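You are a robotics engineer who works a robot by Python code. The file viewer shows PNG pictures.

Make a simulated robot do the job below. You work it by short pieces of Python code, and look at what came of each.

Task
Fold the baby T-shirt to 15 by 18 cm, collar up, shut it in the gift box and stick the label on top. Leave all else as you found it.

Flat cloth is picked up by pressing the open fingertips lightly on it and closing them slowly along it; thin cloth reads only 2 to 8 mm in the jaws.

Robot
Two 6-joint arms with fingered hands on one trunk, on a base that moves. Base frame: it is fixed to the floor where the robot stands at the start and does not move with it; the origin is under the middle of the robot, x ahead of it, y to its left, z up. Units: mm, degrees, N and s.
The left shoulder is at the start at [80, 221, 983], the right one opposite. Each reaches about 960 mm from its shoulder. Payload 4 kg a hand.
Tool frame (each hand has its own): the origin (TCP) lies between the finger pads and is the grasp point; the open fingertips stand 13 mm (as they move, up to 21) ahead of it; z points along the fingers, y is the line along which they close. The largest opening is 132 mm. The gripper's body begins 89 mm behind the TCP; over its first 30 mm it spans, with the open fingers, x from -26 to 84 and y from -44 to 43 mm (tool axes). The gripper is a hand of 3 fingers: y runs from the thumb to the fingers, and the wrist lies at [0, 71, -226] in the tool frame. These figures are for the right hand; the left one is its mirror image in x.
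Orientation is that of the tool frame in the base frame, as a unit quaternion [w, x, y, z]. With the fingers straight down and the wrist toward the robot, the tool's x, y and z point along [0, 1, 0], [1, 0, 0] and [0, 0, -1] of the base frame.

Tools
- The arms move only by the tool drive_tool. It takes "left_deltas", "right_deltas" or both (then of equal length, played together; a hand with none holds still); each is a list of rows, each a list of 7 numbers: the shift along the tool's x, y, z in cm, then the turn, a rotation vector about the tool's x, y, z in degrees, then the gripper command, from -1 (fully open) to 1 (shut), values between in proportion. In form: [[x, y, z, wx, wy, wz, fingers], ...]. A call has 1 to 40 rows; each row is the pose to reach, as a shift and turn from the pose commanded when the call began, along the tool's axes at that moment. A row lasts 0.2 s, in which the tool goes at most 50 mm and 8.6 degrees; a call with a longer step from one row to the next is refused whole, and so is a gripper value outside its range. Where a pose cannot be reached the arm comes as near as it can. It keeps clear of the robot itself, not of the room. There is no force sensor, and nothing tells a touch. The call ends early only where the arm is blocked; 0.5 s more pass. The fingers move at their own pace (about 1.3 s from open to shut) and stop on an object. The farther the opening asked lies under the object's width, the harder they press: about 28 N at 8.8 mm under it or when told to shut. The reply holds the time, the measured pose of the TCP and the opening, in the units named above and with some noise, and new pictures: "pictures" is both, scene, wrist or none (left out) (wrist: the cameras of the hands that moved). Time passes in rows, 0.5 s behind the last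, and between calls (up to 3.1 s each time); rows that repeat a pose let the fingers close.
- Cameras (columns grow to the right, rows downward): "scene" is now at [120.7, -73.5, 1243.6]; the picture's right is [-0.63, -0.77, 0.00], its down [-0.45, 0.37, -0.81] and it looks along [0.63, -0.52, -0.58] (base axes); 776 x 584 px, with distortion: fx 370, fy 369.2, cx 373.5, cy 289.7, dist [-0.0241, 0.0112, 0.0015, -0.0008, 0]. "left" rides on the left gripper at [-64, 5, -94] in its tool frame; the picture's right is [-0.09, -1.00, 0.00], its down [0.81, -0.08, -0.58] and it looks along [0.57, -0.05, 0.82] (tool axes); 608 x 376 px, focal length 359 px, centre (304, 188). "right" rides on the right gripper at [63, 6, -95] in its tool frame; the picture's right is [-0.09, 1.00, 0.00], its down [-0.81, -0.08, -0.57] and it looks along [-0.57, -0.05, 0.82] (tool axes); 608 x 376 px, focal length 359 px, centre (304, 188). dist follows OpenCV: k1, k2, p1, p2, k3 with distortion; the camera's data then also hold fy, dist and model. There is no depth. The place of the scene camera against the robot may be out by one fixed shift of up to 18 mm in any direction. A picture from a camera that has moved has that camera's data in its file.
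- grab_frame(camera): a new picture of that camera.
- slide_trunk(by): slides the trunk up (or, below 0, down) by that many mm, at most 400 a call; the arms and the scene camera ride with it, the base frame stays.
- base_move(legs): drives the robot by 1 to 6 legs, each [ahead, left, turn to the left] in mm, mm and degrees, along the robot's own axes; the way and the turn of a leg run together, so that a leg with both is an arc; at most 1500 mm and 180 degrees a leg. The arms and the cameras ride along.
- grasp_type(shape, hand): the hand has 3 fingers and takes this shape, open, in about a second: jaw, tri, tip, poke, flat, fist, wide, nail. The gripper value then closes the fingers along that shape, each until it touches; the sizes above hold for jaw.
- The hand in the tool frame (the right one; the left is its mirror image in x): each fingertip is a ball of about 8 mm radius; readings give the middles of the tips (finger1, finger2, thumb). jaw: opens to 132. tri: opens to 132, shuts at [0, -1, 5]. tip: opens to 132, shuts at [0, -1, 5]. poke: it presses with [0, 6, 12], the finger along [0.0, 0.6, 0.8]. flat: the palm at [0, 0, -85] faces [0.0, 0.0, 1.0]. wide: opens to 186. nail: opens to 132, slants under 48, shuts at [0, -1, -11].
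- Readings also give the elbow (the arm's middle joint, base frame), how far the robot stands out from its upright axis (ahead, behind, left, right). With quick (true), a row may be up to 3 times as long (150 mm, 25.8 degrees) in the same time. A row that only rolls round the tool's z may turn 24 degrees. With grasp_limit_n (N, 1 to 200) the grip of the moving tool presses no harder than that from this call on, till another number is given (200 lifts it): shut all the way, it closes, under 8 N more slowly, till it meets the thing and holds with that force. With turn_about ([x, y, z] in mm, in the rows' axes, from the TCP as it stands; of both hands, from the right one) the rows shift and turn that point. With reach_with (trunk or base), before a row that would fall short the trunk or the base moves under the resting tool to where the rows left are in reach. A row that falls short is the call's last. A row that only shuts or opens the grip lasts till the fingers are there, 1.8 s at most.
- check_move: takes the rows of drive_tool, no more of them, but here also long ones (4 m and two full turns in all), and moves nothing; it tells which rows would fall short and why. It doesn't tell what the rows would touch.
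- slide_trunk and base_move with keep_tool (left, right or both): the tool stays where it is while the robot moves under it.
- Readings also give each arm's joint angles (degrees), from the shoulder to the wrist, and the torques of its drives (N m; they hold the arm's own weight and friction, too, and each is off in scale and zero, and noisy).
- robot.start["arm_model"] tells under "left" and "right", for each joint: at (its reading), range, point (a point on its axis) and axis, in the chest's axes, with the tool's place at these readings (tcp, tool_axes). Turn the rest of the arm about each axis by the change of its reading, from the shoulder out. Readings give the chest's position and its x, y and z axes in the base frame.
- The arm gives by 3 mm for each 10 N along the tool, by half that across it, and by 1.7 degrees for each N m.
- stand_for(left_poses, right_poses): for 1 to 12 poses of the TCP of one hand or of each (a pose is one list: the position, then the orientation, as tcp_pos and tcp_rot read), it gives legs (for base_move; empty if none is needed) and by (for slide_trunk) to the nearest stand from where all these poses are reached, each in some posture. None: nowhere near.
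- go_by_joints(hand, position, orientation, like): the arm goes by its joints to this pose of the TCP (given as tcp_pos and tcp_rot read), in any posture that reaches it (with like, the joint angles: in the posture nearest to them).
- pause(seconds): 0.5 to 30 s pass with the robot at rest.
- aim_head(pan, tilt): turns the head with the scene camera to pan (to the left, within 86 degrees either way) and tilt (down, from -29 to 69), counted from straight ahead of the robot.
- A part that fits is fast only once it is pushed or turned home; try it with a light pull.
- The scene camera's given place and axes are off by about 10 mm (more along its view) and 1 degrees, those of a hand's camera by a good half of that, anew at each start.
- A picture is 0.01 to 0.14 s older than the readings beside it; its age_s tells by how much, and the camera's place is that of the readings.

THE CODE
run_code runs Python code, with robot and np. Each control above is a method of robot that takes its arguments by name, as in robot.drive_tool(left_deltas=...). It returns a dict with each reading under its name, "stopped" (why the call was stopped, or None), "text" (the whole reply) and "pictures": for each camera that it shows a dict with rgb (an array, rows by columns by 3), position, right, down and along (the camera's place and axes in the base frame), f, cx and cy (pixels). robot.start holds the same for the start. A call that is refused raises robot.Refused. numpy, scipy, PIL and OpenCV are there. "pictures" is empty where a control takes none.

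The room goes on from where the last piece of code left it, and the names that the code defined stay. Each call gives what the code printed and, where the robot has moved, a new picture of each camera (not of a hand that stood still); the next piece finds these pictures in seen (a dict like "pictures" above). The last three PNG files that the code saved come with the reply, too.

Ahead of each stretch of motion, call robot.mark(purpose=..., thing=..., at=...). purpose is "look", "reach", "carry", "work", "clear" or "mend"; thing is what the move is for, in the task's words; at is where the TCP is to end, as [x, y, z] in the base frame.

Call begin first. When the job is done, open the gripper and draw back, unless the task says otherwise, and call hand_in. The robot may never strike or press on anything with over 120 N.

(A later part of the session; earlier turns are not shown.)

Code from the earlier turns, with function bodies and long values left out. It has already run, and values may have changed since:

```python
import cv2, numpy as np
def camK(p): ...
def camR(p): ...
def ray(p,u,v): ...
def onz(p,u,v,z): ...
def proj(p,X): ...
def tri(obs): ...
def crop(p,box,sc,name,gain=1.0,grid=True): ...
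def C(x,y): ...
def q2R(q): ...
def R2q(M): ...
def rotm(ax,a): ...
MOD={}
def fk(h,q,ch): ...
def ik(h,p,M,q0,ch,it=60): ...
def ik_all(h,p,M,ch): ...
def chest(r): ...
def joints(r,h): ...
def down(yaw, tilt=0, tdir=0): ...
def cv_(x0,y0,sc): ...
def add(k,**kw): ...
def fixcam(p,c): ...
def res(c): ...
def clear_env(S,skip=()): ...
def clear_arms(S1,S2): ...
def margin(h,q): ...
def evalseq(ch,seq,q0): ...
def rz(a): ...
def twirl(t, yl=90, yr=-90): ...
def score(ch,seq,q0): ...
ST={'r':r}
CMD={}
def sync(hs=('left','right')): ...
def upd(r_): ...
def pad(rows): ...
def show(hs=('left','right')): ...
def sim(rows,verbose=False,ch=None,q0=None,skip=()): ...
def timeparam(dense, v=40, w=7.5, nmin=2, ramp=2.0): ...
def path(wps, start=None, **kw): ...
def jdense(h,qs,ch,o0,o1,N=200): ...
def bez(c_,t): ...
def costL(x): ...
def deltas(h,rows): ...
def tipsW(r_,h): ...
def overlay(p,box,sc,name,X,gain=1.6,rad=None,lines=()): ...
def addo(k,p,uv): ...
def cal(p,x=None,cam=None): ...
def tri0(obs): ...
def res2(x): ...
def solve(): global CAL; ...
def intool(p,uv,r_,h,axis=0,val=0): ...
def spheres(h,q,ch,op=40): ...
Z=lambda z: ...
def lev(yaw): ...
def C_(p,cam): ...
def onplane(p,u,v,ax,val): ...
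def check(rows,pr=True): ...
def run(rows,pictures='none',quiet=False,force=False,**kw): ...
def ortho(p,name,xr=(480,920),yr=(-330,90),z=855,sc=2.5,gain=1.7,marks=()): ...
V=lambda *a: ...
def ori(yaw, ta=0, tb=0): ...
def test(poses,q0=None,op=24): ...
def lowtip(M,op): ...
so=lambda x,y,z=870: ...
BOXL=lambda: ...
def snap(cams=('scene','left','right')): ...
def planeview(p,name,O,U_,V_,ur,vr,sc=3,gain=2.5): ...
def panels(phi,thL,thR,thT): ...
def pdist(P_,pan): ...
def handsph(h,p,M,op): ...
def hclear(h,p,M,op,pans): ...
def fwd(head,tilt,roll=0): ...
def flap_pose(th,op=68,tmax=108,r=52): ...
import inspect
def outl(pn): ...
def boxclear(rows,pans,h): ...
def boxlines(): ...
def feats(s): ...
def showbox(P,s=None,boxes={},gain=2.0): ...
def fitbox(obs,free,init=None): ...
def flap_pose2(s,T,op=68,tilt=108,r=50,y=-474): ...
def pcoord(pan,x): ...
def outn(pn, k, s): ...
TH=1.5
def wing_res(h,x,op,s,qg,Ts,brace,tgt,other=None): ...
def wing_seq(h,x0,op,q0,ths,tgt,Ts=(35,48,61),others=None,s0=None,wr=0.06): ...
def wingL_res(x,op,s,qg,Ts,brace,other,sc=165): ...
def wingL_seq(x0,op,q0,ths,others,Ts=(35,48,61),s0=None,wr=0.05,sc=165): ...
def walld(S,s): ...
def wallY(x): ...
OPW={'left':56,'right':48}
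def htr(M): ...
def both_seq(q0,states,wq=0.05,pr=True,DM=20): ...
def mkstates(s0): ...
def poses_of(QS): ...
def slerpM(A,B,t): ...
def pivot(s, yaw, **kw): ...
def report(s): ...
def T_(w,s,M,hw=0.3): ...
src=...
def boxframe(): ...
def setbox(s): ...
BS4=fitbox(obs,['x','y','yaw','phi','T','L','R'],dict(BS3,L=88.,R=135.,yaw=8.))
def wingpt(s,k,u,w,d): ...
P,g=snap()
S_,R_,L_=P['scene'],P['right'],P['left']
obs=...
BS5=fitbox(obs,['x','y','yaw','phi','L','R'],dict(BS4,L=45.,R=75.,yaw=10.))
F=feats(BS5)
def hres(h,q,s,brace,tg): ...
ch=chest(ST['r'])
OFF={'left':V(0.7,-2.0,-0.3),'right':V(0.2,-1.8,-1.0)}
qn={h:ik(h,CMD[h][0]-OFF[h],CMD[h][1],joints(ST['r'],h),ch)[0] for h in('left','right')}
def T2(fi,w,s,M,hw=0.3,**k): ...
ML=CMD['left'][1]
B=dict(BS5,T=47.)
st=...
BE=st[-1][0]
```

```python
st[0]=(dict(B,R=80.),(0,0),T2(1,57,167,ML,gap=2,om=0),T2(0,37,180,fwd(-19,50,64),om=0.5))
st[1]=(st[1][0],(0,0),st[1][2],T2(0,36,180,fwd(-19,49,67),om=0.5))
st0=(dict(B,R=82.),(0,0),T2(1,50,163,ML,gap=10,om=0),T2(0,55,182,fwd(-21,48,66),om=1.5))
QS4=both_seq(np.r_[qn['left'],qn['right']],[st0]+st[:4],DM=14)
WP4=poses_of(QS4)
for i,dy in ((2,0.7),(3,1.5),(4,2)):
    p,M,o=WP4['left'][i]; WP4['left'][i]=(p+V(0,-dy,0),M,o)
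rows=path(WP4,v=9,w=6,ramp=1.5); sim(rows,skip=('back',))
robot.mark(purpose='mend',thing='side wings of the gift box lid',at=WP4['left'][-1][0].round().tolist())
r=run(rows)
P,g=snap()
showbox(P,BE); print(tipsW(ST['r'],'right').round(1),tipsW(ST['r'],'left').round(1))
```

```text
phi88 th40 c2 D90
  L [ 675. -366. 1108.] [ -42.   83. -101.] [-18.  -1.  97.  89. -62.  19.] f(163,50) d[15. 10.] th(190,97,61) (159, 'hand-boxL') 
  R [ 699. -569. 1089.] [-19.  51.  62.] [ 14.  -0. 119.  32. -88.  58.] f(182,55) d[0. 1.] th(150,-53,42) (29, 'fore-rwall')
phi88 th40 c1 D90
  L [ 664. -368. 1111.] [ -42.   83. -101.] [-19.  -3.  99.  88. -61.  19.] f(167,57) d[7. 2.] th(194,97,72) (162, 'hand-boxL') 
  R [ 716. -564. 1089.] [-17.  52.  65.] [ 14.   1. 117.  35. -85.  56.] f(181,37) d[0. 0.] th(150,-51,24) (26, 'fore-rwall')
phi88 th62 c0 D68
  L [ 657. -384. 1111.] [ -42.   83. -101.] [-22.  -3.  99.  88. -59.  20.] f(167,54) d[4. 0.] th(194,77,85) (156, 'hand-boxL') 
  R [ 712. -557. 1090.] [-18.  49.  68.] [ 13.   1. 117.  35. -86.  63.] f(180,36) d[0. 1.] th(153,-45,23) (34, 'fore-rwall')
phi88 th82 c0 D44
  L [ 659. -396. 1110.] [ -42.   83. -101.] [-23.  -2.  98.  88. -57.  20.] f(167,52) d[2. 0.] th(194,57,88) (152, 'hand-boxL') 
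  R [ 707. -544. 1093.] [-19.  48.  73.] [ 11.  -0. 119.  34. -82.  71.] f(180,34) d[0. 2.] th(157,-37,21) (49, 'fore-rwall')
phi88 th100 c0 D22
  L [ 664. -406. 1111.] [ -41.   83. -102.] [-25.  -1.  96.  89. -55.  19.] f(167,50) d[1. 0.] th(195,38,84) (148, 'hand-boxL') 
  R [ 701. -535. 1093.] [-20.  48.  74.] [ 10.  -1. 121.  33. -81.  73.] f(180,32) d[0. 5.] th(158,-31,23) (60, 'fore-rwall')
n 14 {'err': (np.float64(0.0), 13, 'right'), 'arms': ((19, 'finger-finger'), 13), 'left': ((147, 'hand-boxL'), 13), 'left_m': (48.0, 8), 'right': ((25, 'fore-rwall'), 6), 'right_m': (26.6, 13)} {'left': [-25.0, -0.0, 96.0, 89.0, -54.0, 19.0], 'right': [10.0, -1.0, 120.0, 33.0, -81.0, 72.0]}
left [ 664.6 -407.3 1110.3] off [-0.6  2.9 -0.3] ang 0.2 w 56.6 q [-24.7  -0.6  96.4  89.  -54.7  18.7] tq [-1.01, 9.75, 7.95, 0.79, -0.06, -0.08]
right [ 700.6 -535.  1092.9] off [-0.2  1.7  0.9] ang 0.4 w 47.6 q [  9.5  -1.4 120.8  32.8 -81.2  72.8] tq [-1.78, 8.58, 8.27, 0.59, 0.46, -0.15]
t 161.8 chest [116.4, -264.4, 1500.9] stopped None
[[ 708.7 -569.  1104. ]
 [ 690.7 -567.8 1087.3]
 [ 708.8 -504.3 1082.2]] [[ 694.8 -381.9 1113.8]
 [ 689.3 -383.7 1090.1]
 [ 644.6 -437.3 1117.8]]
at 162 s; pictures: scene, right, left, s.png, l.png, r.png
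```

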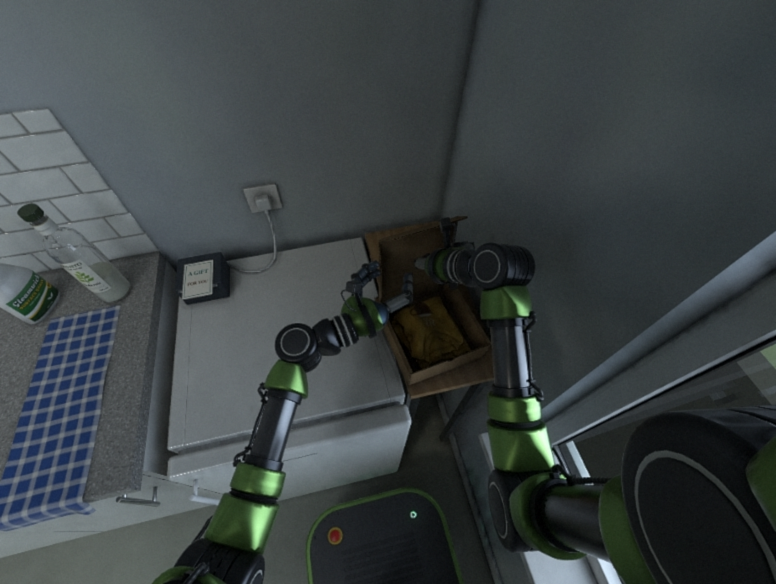

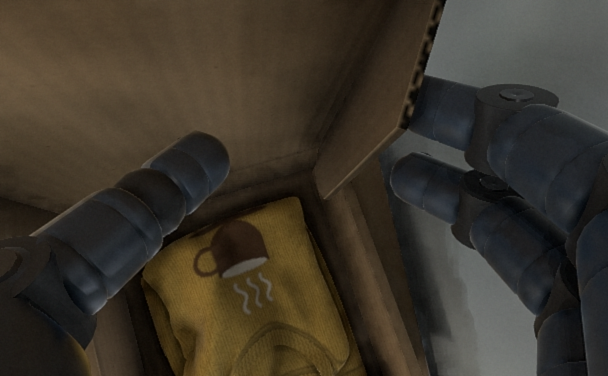

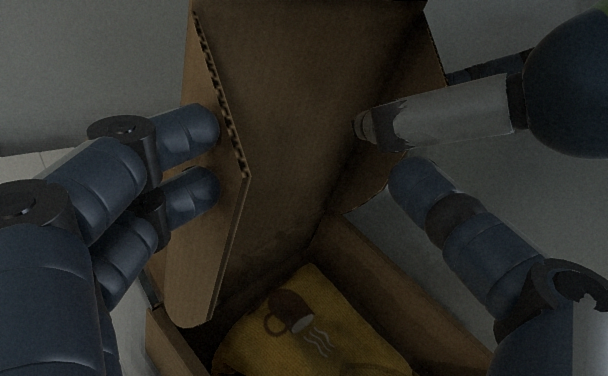

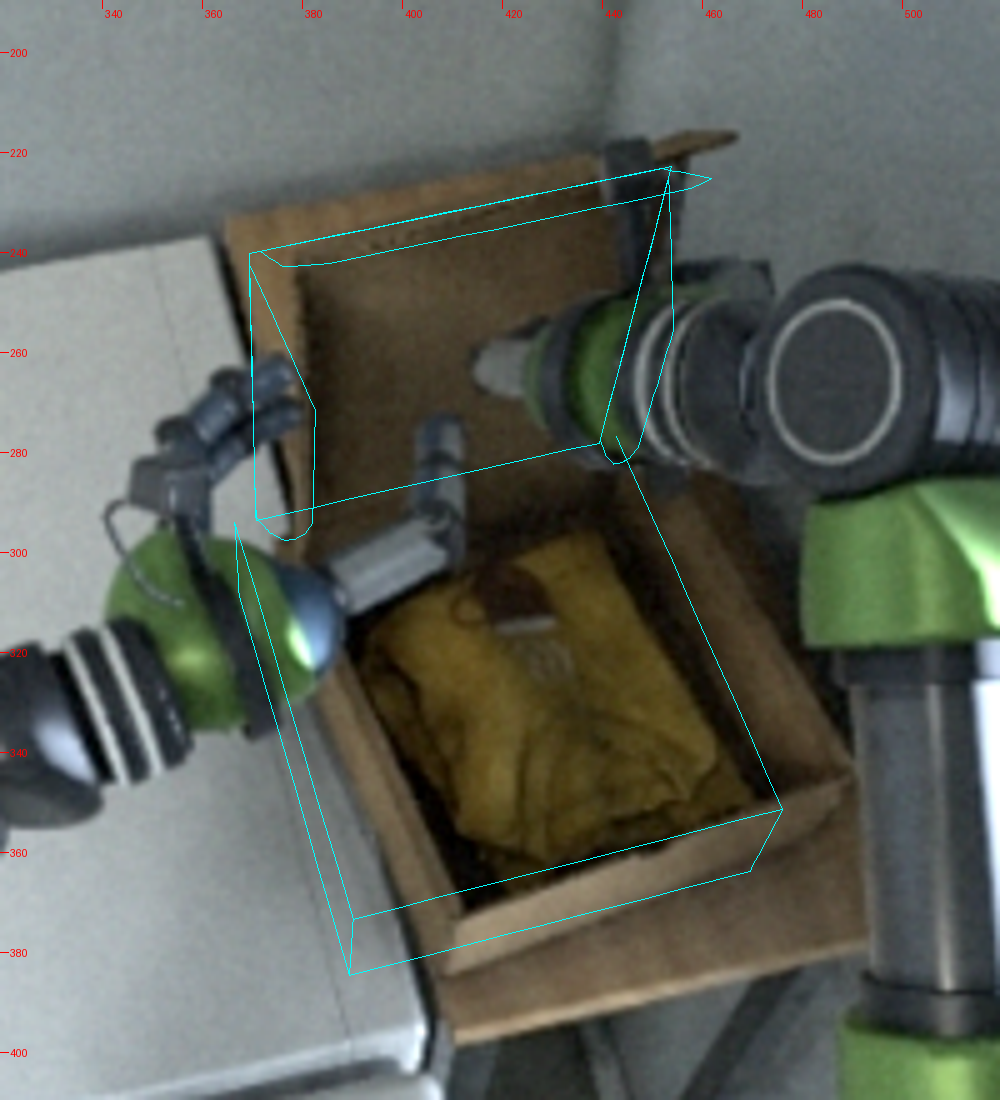

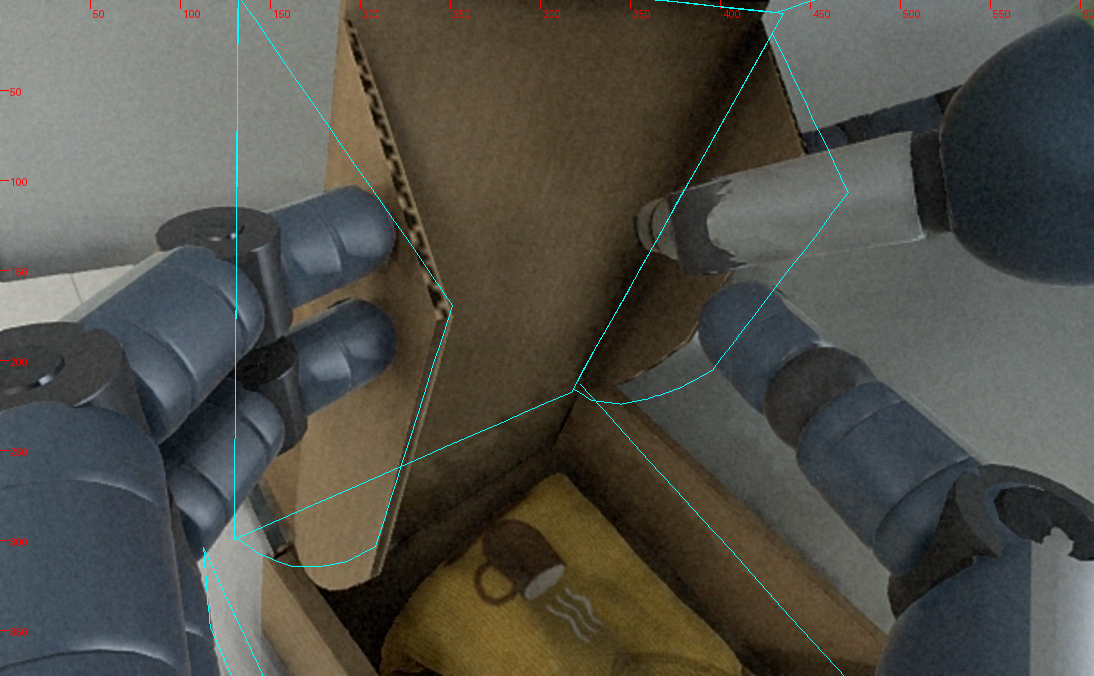

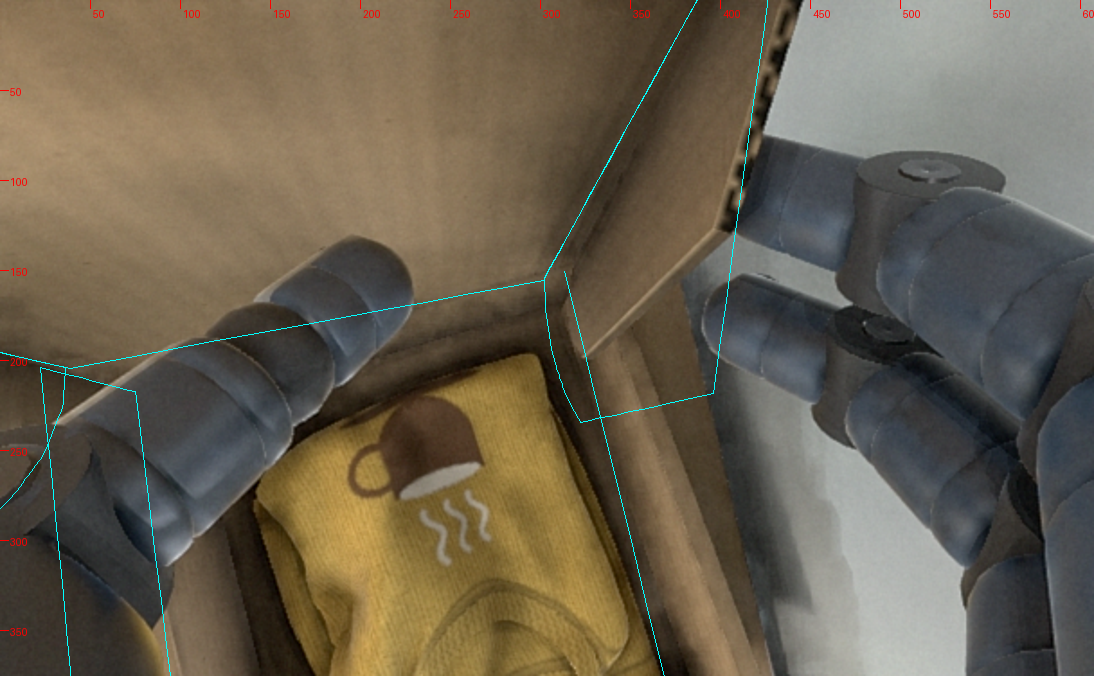

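```python
S_,R_,L_=P['scene'],P['right'],P['left']
obs=[(S_,'flb',(409.3,384.5)),(S_,'flt',(411,374)),(S_,'frt',(490.5,344)),(S_,'cr',(458.5,215.8)),(S_,'Tr1',(467,216.7)),
 (L_,'Lt',(247,175)),(L_,'Lb',(208,319)),(L_,'blt',(146,309)),(L_,('L0','Lt'),(197,22)),(L_,('hl','cl'),(186,50)),(L_,('brt','frt'),(480,334)),(L_,'R0',(424,13)),(L_,('R0','Rt'),(444,75)),
 (R_,'Rt',(404,128)),(R_,'Rb',(324,199)),(R_,('R0','Rt'),(434,20)),(R_,('hr','cr'),(385,10)),(R_,('brt','frt'),(425,360))]
BS6=fitbox(obs,['x','y','yaw','phi','L','R'],dict(BS5,L=75.,R=125.,yaw=9.)); showbox(P,BS6); report(BS6)
fitbox(obs,['x','y','yaw','phi','L','R','roll'],BS6); F=feats(BS6); print({k:F[k].round() for k in('flb','frb','blb','brt','Tl','Tr','Rt','Lt')})
```

```text
{'x': 744.6, 'y': -491.2, 'yaw': 8.1, 'phi': 90.2, 'L': 71.4, 'R': 123.9, 'T': 46.7, 'roll': 0.0, 'pitch': 0.0, 'dz': 0.0} [-0.1  0.5  0.5 -0.5  1.2 -2.9 -0.2 -0.5  1.9 -1.   0.4  1.5  0.1  1.5  1.5 -0.4 -0.4  1.2  3.3 -1.  -3.9 -1.6 -1.2 -0.1  1.1 -1.8  0.7  1.9  3.9]
left {'lid': (32.7, 'f1tip'), 'wL': (-3.3, 'f2tip'), 'wR': (119.4, 'thtip'), 'flap': (41.9, 'f1tip'), 'wall': (215, 'thtip')}
   wing [188.  40.] 10.1 lid [188. 115.] -34.6
   wing [164.  45.] 7.3 lid [164. 114.] -40.2
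   wing [192.  79.] -53.5 lid [192.  68.] -92.1
right {'lid': (28.7, 'thtip'), 'wL': (64.7, 'th_2'), 'wR': (-1.7, 'f1tip'), 'flap': (15.9, 'cam'), 'wall': (61, 'wrist')}
   wing [178.  51.] 8.8 lid [178. -72.] -47.1
   wing [161.  68.] 15.5 lid [161. -68.] -64.7
   wing [156.  79.] -49.5 lid [156.  -8.] -37.8
{'x': 744.6, 'y': -491.7, 'yaw': 8.0, 'phi': 90.2, 'L': 71.8, 'R': 123.9, 'T': 46.7, 'roll': -0.2, 'pitch': 0.0, 'dz': 0.0} [-0.1  0.4  0.4 -0.5  1.3 -2.8 -0.2 -0.5  1.7 -1.   0.3  1.7  0.3  1.5  1.9 -0.6  0.   0.8  3.  -0.7 -4.1 -1.7 -1.4  0.1  1.1 -1.7  0.7  2.   3.7]
{'flb': array([ 515., -419.,  850.]), 'frb': array([ 544., -624.,  850.]), 'blb': array([ 732., -388.,  850.]), 'brt': array([ 762., -593.,  925.]), 'Tl': array([ 687., -426., 1187.]), 'Tr': array([ 707., -570., 1187.]), 'Rt': array([ 700., -555., 1112.]), 'Lt': array([ 668., -387., 1112.])}
at 162 s; pictures: s.png, l.png, r.png
```

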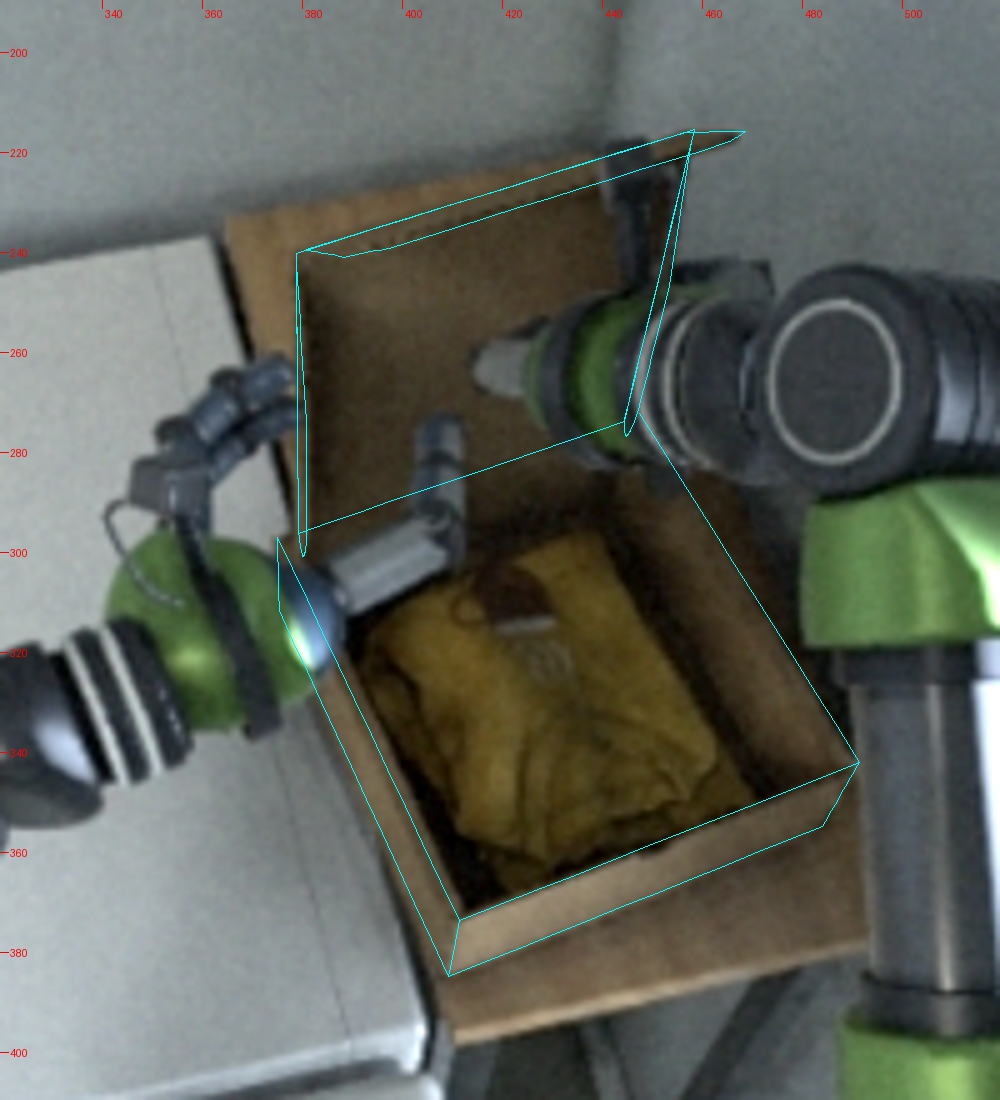

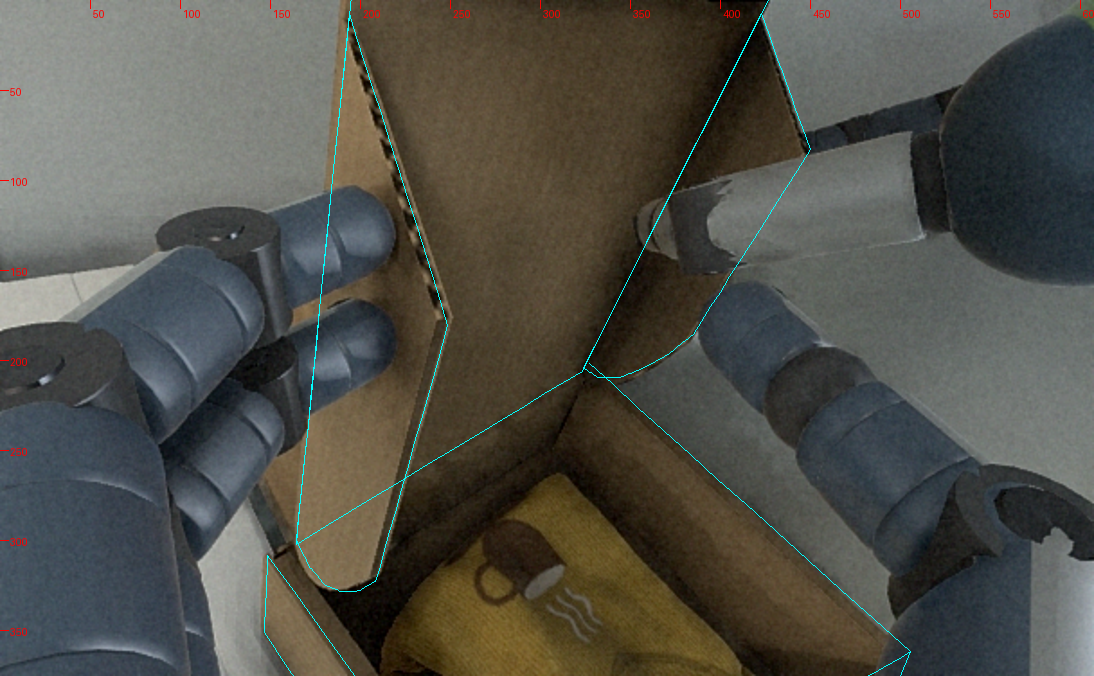

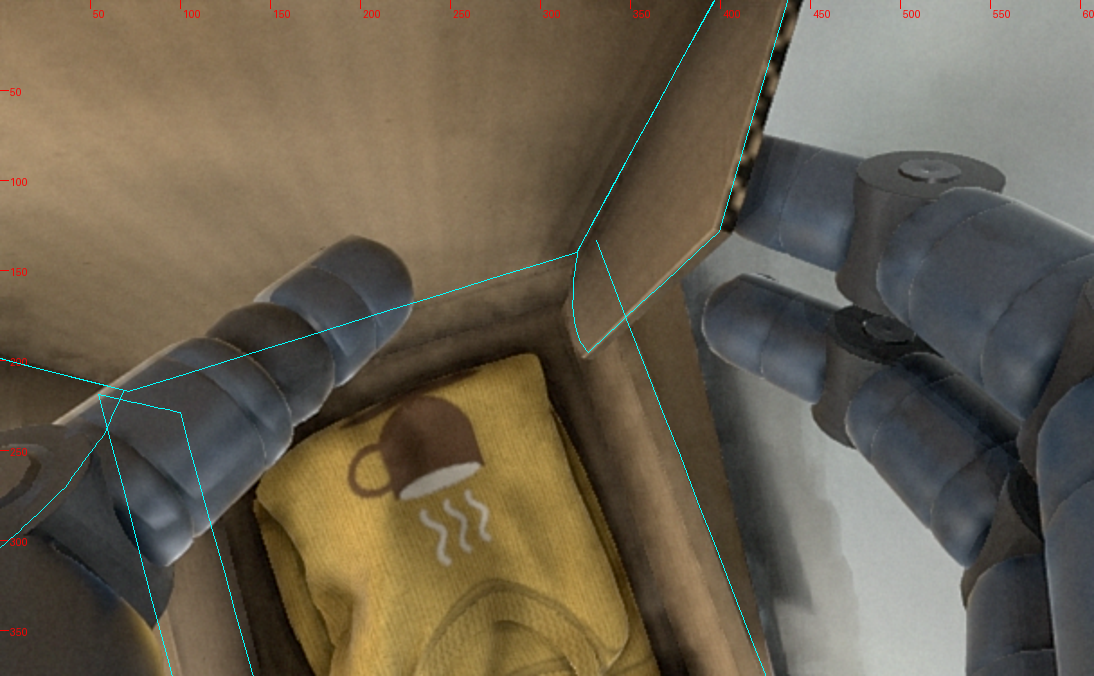

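```python
(pl,Ml),(pr_,Mr)=CMD['left'],CMD['right']
l0=wingpt(BS6,'wL',164,45,7.3); r0=wingpt(BS6,'wR',178,51,8.8)
wps={'left':[],'right':[]}
for L,R_a,x,y,yaw,wl,wr,dl,dr in ((68,118,743,-478,3.5,46,51.2,7.3,8.8),(60,105,741,-465,-1,47.8,52.5,7.6,9),(49,85,741,-463,-1,49.5,55,8.2,13),(40,64,741,-463,-1,54,55,14,22)):
    s=dict(BS6,L=float(L),R=float(R_a),x=float(x),y=float(y),yaw=yaw,phi=89.)
    a=wingpt(s,'wL',164,wl,dl)-l0; b=wingpt(s,'wR',178,wr,dr)-r0; a[2]=0;b[2]=0; print(a.round(1),b.round(1))
    wps['left'].append((pl+a,Ml,56)); wps['right'].append((pr_+b,Mr,48))
    print(hclear('right',pr_+b-OFF['right'],Mr,48,setbox(s)))
rows=path(wps,v=11,w=5,ramp=1.5); sim(rows,skip=('back',))
```

```text
[ 4.  19.9  0. ] [-13.2  11.2   0. ]
{'lid': (36.3, 'thtip'), 'wL': (76.8, 'th_2'), 'wR': (-1.7, 'f1tip'), 'flap': (20.6, 'cam'), 'wall': (72, 'wrist')}
[13.5 42.9  0. ] [-25.2  16.8   0. ]
{'lid': (45.0, 'f1tip'), 'wL': (99.5, 'th_2'), 'wR': (-1.8, 'f1tip'), 'flap': (27.4, 'cam'), 'wall': (78, 'wrist')}
[19.3 53.   0. ] [-26.3  -3.8   0. ]
{'lid': (45.7, 'thtip'), 'wL': (121.3, 'th_2'), 'wR': (1.8, 'f1tip'), 'flap': (27.9, 'cam'), 'wall': (57, 'wrist')}
[27.5 64.5  0. ] [-12.8 -30.2   0. ]
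{'lid': (31.8, 'thtip'), 'wL': (135.1, 'th_2'), 'wR': (5.6, 'f2tip'), 'flap': (17.4, 'cam'), 'wall': (31, 'wrist')}
n 11 {'err': (np.float64(0.0), 10, 'right'), 'arms': ((19, 'finger-finger'), 0), 'left': ((148, 'hand-boxL'), 0), 'left_m': (50.1, 10), 'right': ((28, 'fore-rwall'), 10), 'right_m': (22.3, 4)} {'left': [-14.0, 0.0, 95.0, 90.0, -65.0, 18.0], 'right': [15.0, -2.0, 121.0, 36.0, -83.0, 69.0]}
at 162 s; pictures: none, as the robot has not moved
```

```python
robot.mark(purpose='mend',thing='side wings of the gift box lid',at=wps['right'][-1][0].round().tolist())
r=run(rows)
P,g=snap()
showbox(P,s); print(tipsW(ST['r'],'right').round(1),tipsW(ST['r'],'left').round(1))
```

```text
left [ 691.6 -344.4 1110.6] off [-1.1  1.3  0. ] ang 0.3 w 56.1 q [-14.3   0.   95.7  90.4 -65.2  18.5] tq [0.24, 9.0, 8.08, 0.76, 0.15, -0.16]
right [ 687.4 -564.9 1092.9] off [-0.6  1.9  0.9] ang 0.5 w 47.3 q [ 14.9  -2.3 121.8  36.  -83.9  68.8] tq [0.04, 9.8, 7.52, 0.31, 0.57, -0.15]
t 164.8 chest [116.4, -264.3, 1500.9] stopped None
[[ 694.3 -596.3 1104.7]
 [ 677.5 -597.7 1087.3]
 [ 695.5 -534.2 1082.1]] [[ 721.9 -319.  1114. ]
 [ 714.5 -322.6 1091.1]
 [ 671.5 -374.3 1118.2]]
at 165 s; pictures: scene, right, left, s.png, l.png, r.png
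```

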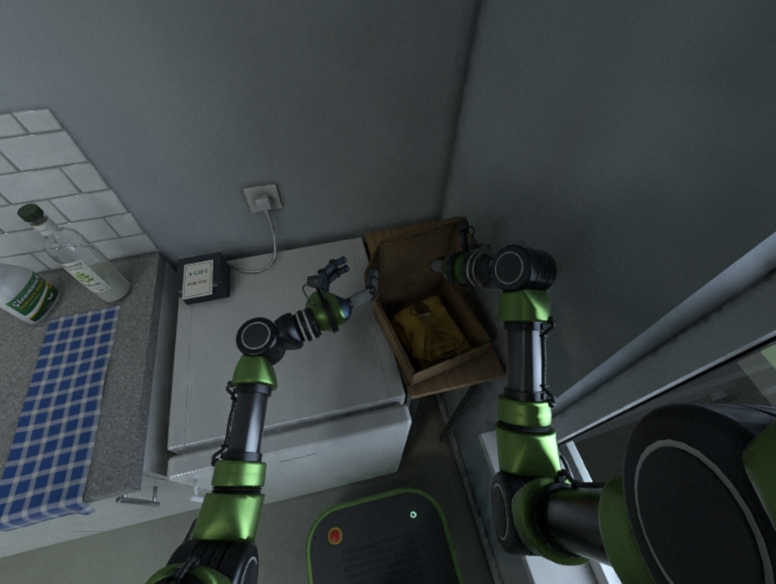

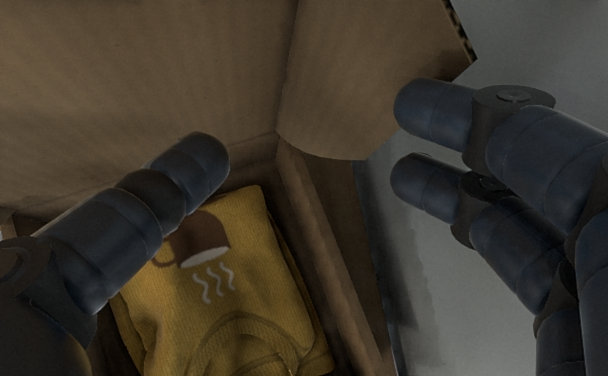

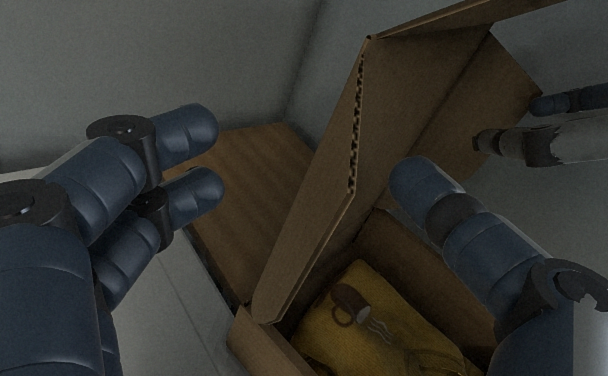

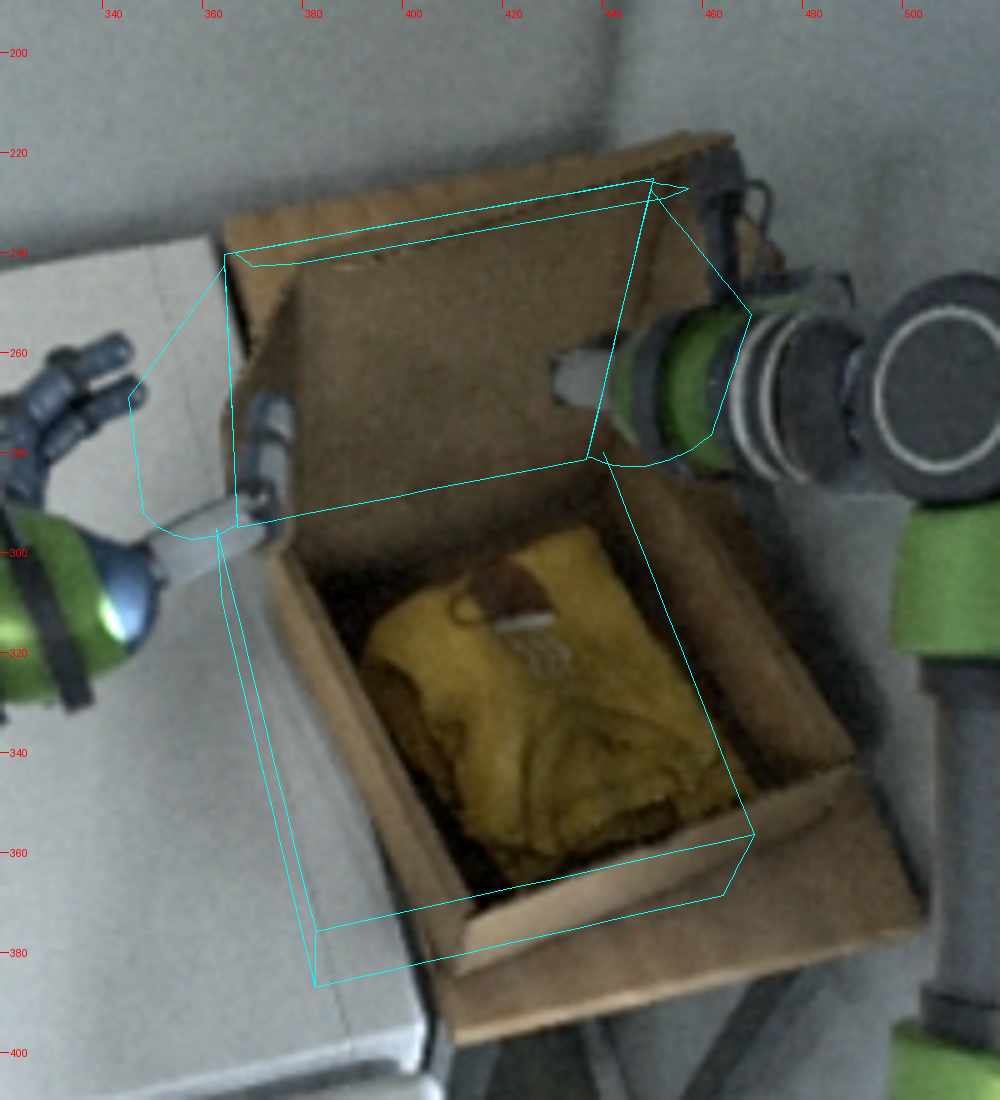

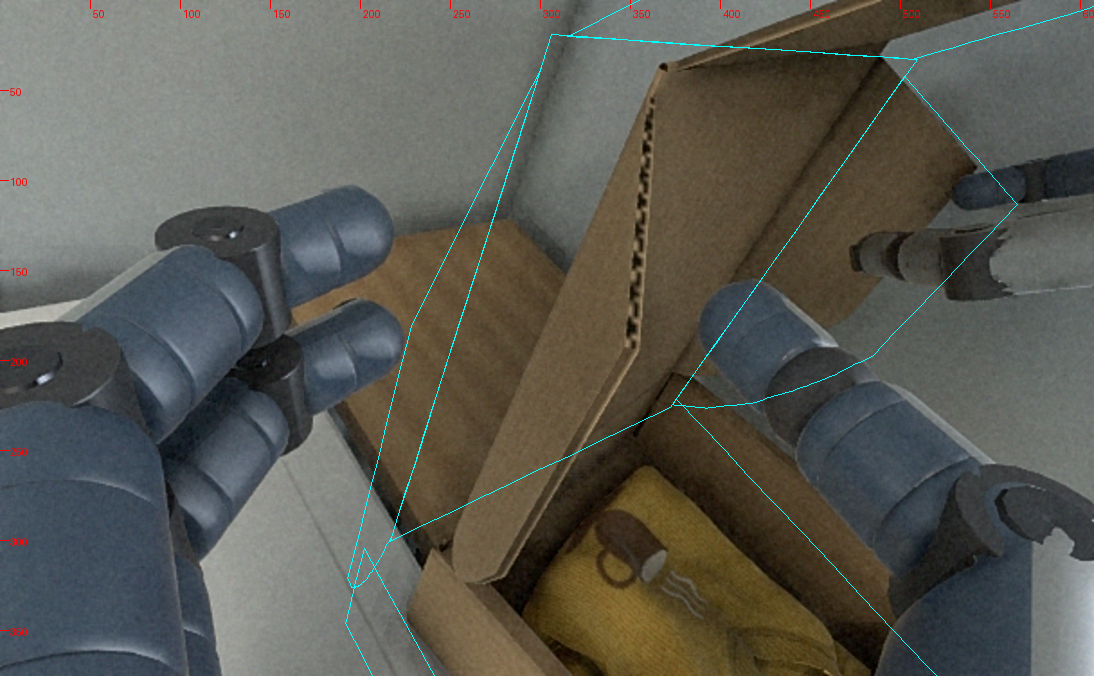

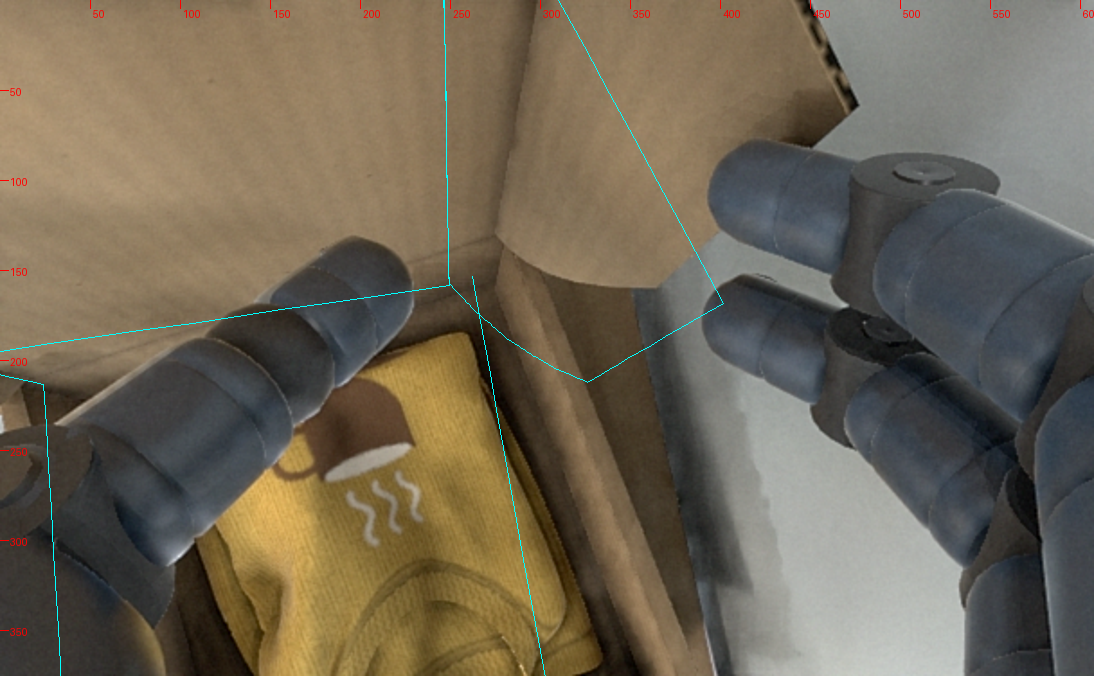

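```python
S_,R_,L_=P['scene'],P['right'],P['left']
obs=[(S_,'flb',(411.7,384.6)),(S_,'flt',(413,373.7)),(S_,'frt',(491,341.8)),(S_,'cr',(457.5,215.8)),(S_,'cl',(379.3,243)),
 (L_,'cl',(369,36)),(L_,'Lt',(351,193)),(L_,'Lb',(275,320)),(L_,'blt',(239,304)),(L_,'Rt',(542,92)),(L_,'R0',(490,31)),(L_,('brt','frt'),(435,245)),(L_,('Tl0','Tl1'),(470,4)),
 (R_,'Rt',(474,60)),(R_,'Rb',(365,159)),(R_,('R0','Rt'),(452,15)),(R_,('hr','cr'),(292,20)),(R_,'hr',(276,131)),(R_,('brt','frt'),(378,335))]
BS7=fitbox(obs,['x','y','yaw','phi','L','R','T'],dict(BS6,L=40.,R=65.,yaw=10.)); showbox(P,BS7); report(BS7)
fitbox(obs,['x','y','yaw','phi','L','R','T','roll','dz'],BS7); F=feats(BS7); print({k:F[k].round() for k in('flb','frb','blb','brt','Tl','Tr','Rt','Lt','cr')})
```

```text
{'x': 745.0, 'y': -488.9, 'yaw': 9.7, 'phi': 89.6, 'L': 37.6, 'R': 72.5, 'T': 48.5, 'roll': 0.0, 'pitch': 0.0, 'dz': 0.0} [-0.9  0.7  0.5  0.2  1.3 -2.5 -0.3 -0.5 -0.9 -1.3  1.6 -0.5 -0.6 -0.2  0.6  0.1  2.9  0.5  3.5 -0.4 -0.3 -2.6  4.3  0.  -0.5  0.9  0.9 -1.   0.7  1.2 -0.5
 -3.2  3.1]
left {'lid': (50.7, 'thtip'), 'wL': (11.4, 'thtip'), 'wR': (214.9, 'thtip'), 'flap': (53.4, 'thtip'), 'wall': (280, 'thtip')}
   wing [188.  58.] 53.5 lid [188. 171.] 7.3
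   wing [165.  61.] 45.7 lid [165. 169.] -0.8
   wing [193.  57.] -21.2 lid [193. 125.] -51.6
right {'lid': (45.8, 'thtip'), 'wL': (105.7, 'th_2'), 'wR': (6.0, 'f1tip'), 'flap': (28.7, 'cam'), 'wall': (31, 'wrist')}
   wing [179.  65.] -15.9 lid [179. -97.] -66.8
   wing [162.  81.] -22.4 lid [162. -96.] -83.7
   wing [157.  36.] -70.6 lid [157. -36.] -55.3
{'x': 745.4, 'y': -489.7, 'yaw': 9.6, 'phi': 89.6, 'L': 38.3, 'R': 72.3, 'T': 47.6, 'roll': -0.2, 'pitch': 0.0, 'dz': -1.1} [-0.8  0.6  0.5  0.2  1.4 -2.3 -0.4 -0.3 -1.  -1.1  0.5  0.4 -1.   0.5  0.8  0.1  3.   0.3  2.9 -0.1 -0.9 -2.1  4.5  0.  -0.6  0.9  1.2 -1.1  0.9  1.6  0.3
 -3.1  2.8]
{'flb': array([ 513., -424.,  850.]), 'frb': array([ 548., -628.,  850.]), 'blb': array([ 730., -386.,  850.]), 'brt': array([ 765., -590.,  925.]), 'Tl': array([ 681., -426., 1185.]), 'Tr': array([ 706., -570., 1185.]), 'Rt': array([ 702., -610., 1112.]), 'Lt': array([ 680., -353., 1112.]), 'cr': array([ 759., -581., 1141.])}
at 165 s; pictures: s.png, l.png, r.png
```

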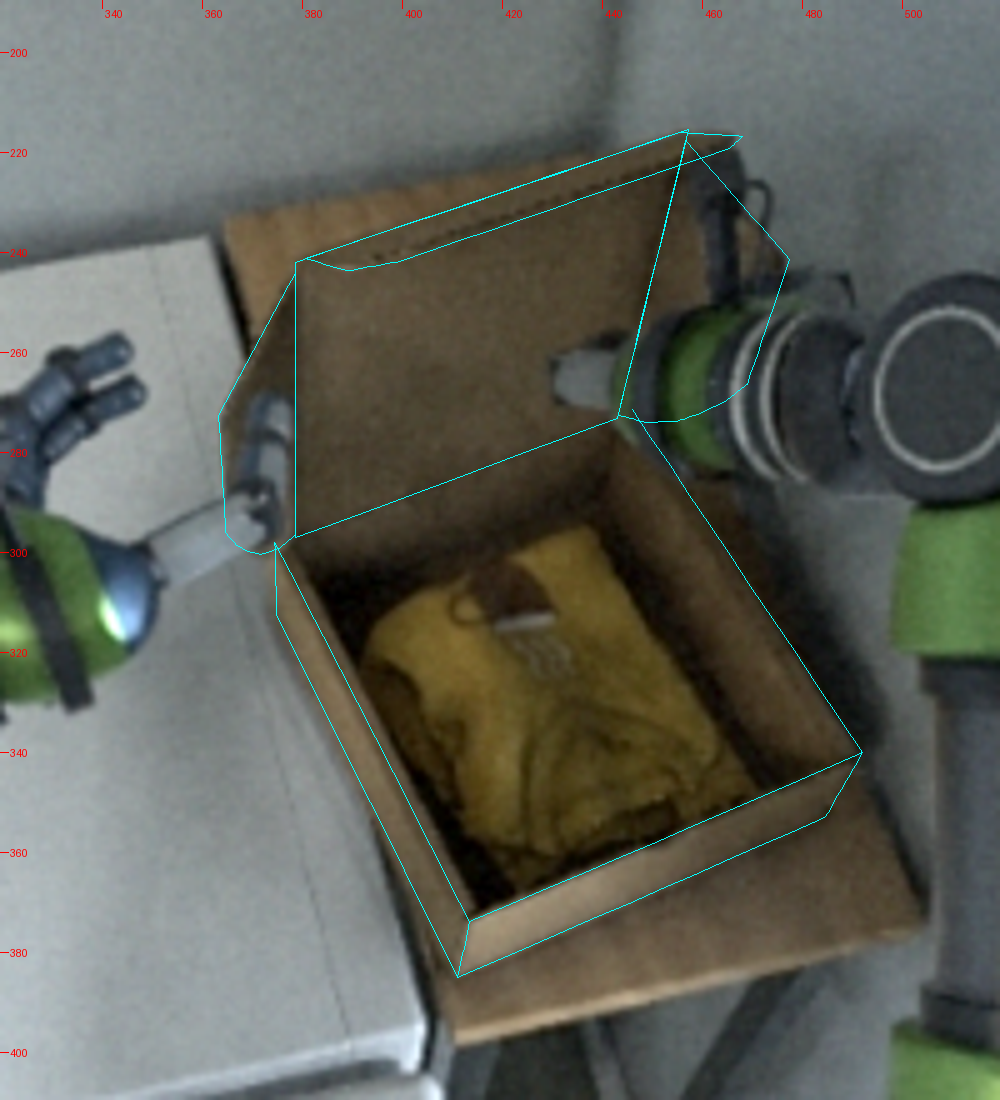

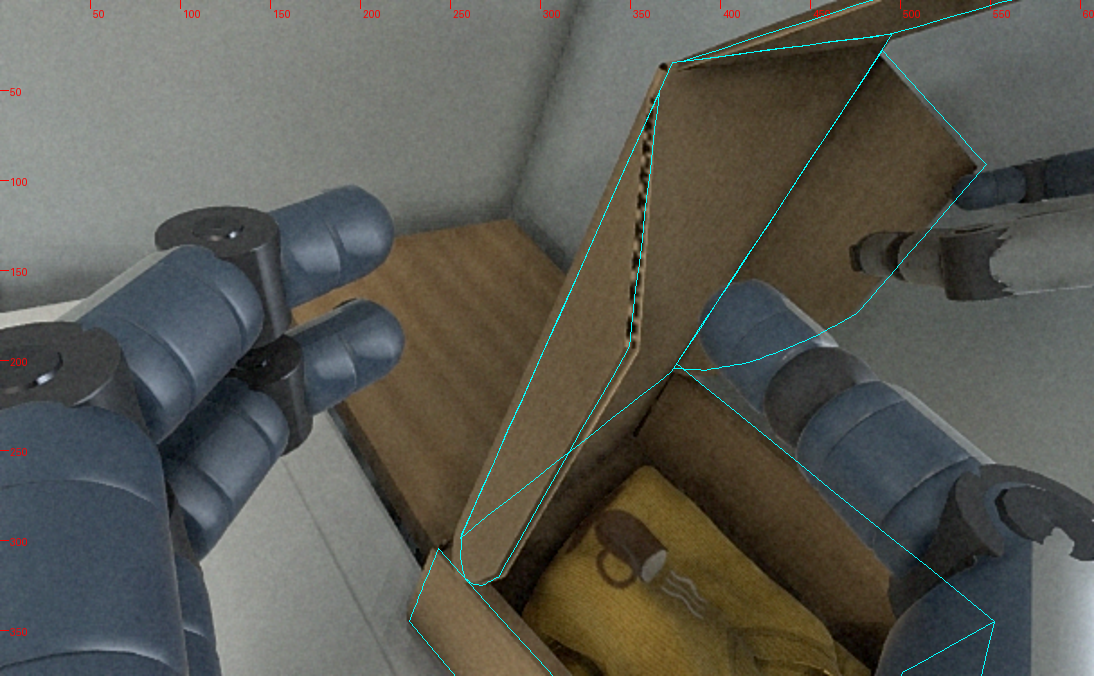

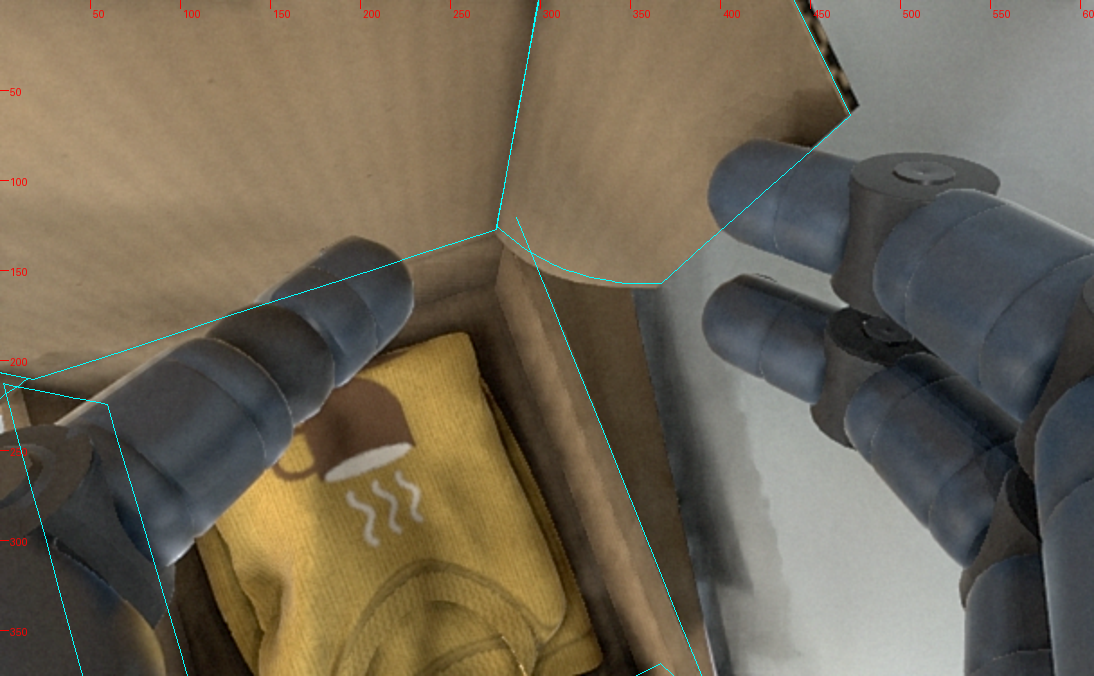

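```python
ch=chest(ST['r'])
qn={h:ik(h,CMD[h][0]-OFF[h],CMD[h][1],joints(ST['r'],h),ch)[0] for h in('left','right')}
B=dict(BS7,T=48.); MLn=fwd(-36,83,-101); MRn=fwd(-23,50,70)
st=[(B,(0,0),T2(1,59,166,MLn,gap=2.5,om=0),T2(1,42,166,MRn,gap=2,om=0,hw=0.15)),
    (dict(B,L=60.,R=84.),(0,0),T2(1,56,166,MLn),T2(1,40.5,166,MRn,om=0,hw=0.15)),
    (dict(B,L=80.,R=95.),(0,0),T2(1,53,166,MLn),T2(0,23,182,MRn,om=0,hw=0.15)),
    (dict(B,L=99.,R=102.),(0,0),T2(1,50.5,166,MLn,om=0.5),T2(0,22,182,MRn,om=0,hw=0.15))]
p=V(740,-577,1100); q0r,_=ik('right',p,MRn,qn['right'],ch); q0l,_=ik('left',V(660,-378,1110),MLn,qn['left'],ch)
QS5=both_seq(np.r_[q0l,q0r],st,DM=14)
```

```text
phi90 th38 c8 D93
  L [ 669. -376. 1111.] [ -36.   83. -101.] [-23.  -3. 100.  87. -52.  20.] f(166,59) d[8. 2.] th(192,95,66) (155, 'hand-boxL') 
  R [ 734. -577. 1098.] [-20.  50.  67.] [ 14.   5. 114.  33. -85.  64.] f(170,43) d[7. 2.] th(159,-57,3) (23, 'fore-rwall')
phi90 th60 c1 D71
  L [ 656. -397. 1111.] [ -36.   83. -101.] [-27.  -4. 100.  87. -48.  20.] f(166,56) d[4. 0.] th(192,77,83) (149, 'hand-boxL') 
  R [ 731. -567. 1096.] [-18.  49.  71.] [ 14.   4. 115.  36. -84.  66.] f(167,41) d[2. 0.] th(159,-47,5) (24, 'fore-rwall')
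phi90 th80 c0 D49
  L [ 653. -416. 1111.] [ -36.   83. -101.] [-29.  -3.  99.  86. -45.  20.] f(166,53) d[2. 0.] th(192,58,89) (146, 'hand-boxL') 
  R [ 729. -560. 1096.] [-18.  49.  74.] [ 13.   3. 115.  36. -82.  68.] f(182,23) d[0. 0.] th(160,-40,4) (31, 'fore-rwall')
phi90 th99 c0 D33
  L [ 656. -433. 1111.] [ -36.   83. -101.] [-32.  -1.  97.  86. -43.  20.] f(166,50) d[0. 0.] th(192,41,88) (145, 'hand-boxL') 
  R [ 729. -558. 1096.] [-19.  49.  74.] [ 13.   3. 115.  35. -81.  68.] f(182,22) d[0. 2.] th(160,-37,3) (34, 'fore-rwall')
at 165 s; pictures: none, as the robot has not moved
```

```python
WP5=poses_of(QS5); (gl,GL,_),(gr,GR,_)=WP5['left'][0],WP5['right'][0]; (pl,Ml),(pr_,Mr)=CMD['left'],CMD['right']
wps={'right':[(V(690,-567,1118),slerpM(Mr,GR,.4),48),(V(706,-573,1135),slerpM(Mr,GR,.8),48),(gr+V(-6,-0.5,34),GR,48),(gr+V(-1,-0.5,18),GR,48),(gr,GR,48)],
     'left':[(pl+(gl-pl)*t,slerpM(Ml,GL,t),56) for t in(.15,.4,.65,.87,1)]}
rows=path(wps,v=12,w=6,ramp=1.5); sim(rows,skip=('back',)); pn=setbox(B)
for i in range(len(rows['left'])):
    print(i,rows['right'][i][0].round(),{k:v for k,v in hclear('right',rows['right'][i][0]-OFF['right'],*rows['right'][i][1:],pn).items() if k in('lid','wR','flap','wall')},hclear('left',rows['left'][i][0]-OFF['left'],*rows['left'][i][1:],pn)['wL'])
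```

```text
n 11 {'err': (np.float64(0.0), 10, 'right'), 'arms': ((93, 'finger-hand'), 10), 'left': ((154, 'hand-boxL'), 9), 'left_m': (47.4, 10), 'right': ((20, 'fore-rwall'), 6), 'right_m': (23.0, 3)} {'right': [14.0, 5.0, 114.0, 34.0, -85.0, 63.0], 'left': [-23.0, -3.0, 100.0, 87.0, -51.0, 20.0]}
0 [ 688. -567. 1096.] {'lid': (45.8, 'thtip'), 'wR': (6.0, 'f1tip'), 'flap': (30.9, 'cam'), 'wall': (31, 'wrist')} (11.9, 'thtip')
1 [ 689. -567. 1107.] {'lid': (45.4, 'thtip'), 'wR': (7.9, 'f1tip'), 'flap': (37.6, 'cam'), 'wall': (32, 'wrist')} (14.0, 'thtip')
2 [ 690. -567. 1119.] {'lid': (44.3, 'thtip'), 'wR': (14.6, 'f1tip'), 'flap': (39.6, 'f1_0'), 'wall': (33, 'wrist')} (17.3, 'thtip')
3 [ 695. -569. 1128.] {'lid': (39.6, 'thtip'), 'wR': (13.7, 'f2tip'), 'flap': (29.7, 'f1_0'), 'wall': (32, 'wrist')} (21.3, 'thtip')
4 [ 704. -572. 1135.] {'lid': (31.9, 'thtip'), 'wR': (13.3, 'f2tip'), 'flap': (22.1, 'f1tip'), 'wall': (29, 'wrist')} (24.4, 'f2tip')
5 [ 715. -576. 1134.] {'lid': (22.0, 'thtip'), 'wR': (9.0, 'f2tip'), 'flap': (20.1, 'th_2'), 'wall': (26, 'wrist')} (19.9, 'f2tip')
6 [ 726. -579. 1132.] {'lid': (12.1, 'thtip'), 'wR': (6.6, 'f2tip'), 'flap': (14.9, 'th_2'), 'wall': (24, 'wrist')} (15.6, 'f2tip')
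7 [ 732. -579. 1123.] {'lid': (6.1, 'thtip'), 'wR': (2.8, 'f2tip'), 'flap': (17.7, 'th_2'), 'wall': (23, 'wrist')} (8.8, 'f2tip')
8 [ 734. -579. 1112.] {'lid': (4.5, 'thtip'), 'wR': (2.7, 'f2_0'), 'flap': (15.7, 'cam'), 'wall': (23, 'wrist')} (4.1, 'f2tip')
9 [ 735. -579. 1100.] {'lid': (3.8, 'thtip'), 'wR': (2.2, 'f2_1'), 'flap': (6.8, 'cam'), 'wall': (24, 'wrist')} (0.7, 'f2tip')
10 [ 735. -579. 1097.] {'lid': (3.8, 'thtip'), 'wR': (1.9, 'f2_1'), 'flap': (4.5, 'cam'), 'wall': (24, 'wrist')} (0.0, 'f2tip')
at 165 s; pictures: none, as the robot has not moved
```

```python
robot.mark(purpose='reach',thing='side wings of the gift box lid',at=gr.round().tolist())
r=run(rows)
P,g=snap()
showbox(P,B); report(B)
```

```text
right [ 734.4 -576.7 1097.9] off [-0.2  2.1  1.3] ang 0.2 w 47.3 q [ 14.    4.5 114.7  33.5 -84.5  63.6] tq [-0.64, 11.23, 7.71, 0.16, 0.71, -0.16]
left [ 669.4 -376.1 1110.4] off [-0.4  2.1 -0.2] ang 0.3 w 56.3 q [-22.8  -3.5 100.1  87.1 -51.7  20.1] tq [-0.08, 7.87, 8.0, 0.62, 0.21, -0.2]
t 167.4 chest [116.5, -264.5, 1500.9] stopped None
left {'lid': (49.3, 'f1tip'), 'wL': (0.0, 'f2tip'), 'wR': (193.0, 'thtip'), 'flap': (58.5, 'f1tip'), 'wall': (245, 'th_1')}
   wing [189.  56.] 15.4 lid [189. 147.] -21.9
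   wing [166.  59.] 7.7 lid [166. 144.] -29.6
   wing [192.  49.] -59.0 lid [192.  96.] -76.4
right {'lid': (3.8, 'thtip'), 'wL': (101.9, 'th_2'), 'wR': (1.9, 'f2_1'), 'flap': (4.5, 'cam'), 'wall': (24, 'wrist')}
   wing [187.  26.] 15.3 lid [ 187. -115.] -20.5
   wing [170.  43.] 11.3 lid [ 170. -117.] -37.4
   wing [159.   1.] -38.8 lid [159. -56.] -12.6
at 167 s; pictures: scene, right, left, s.png, l.png, r.png
```

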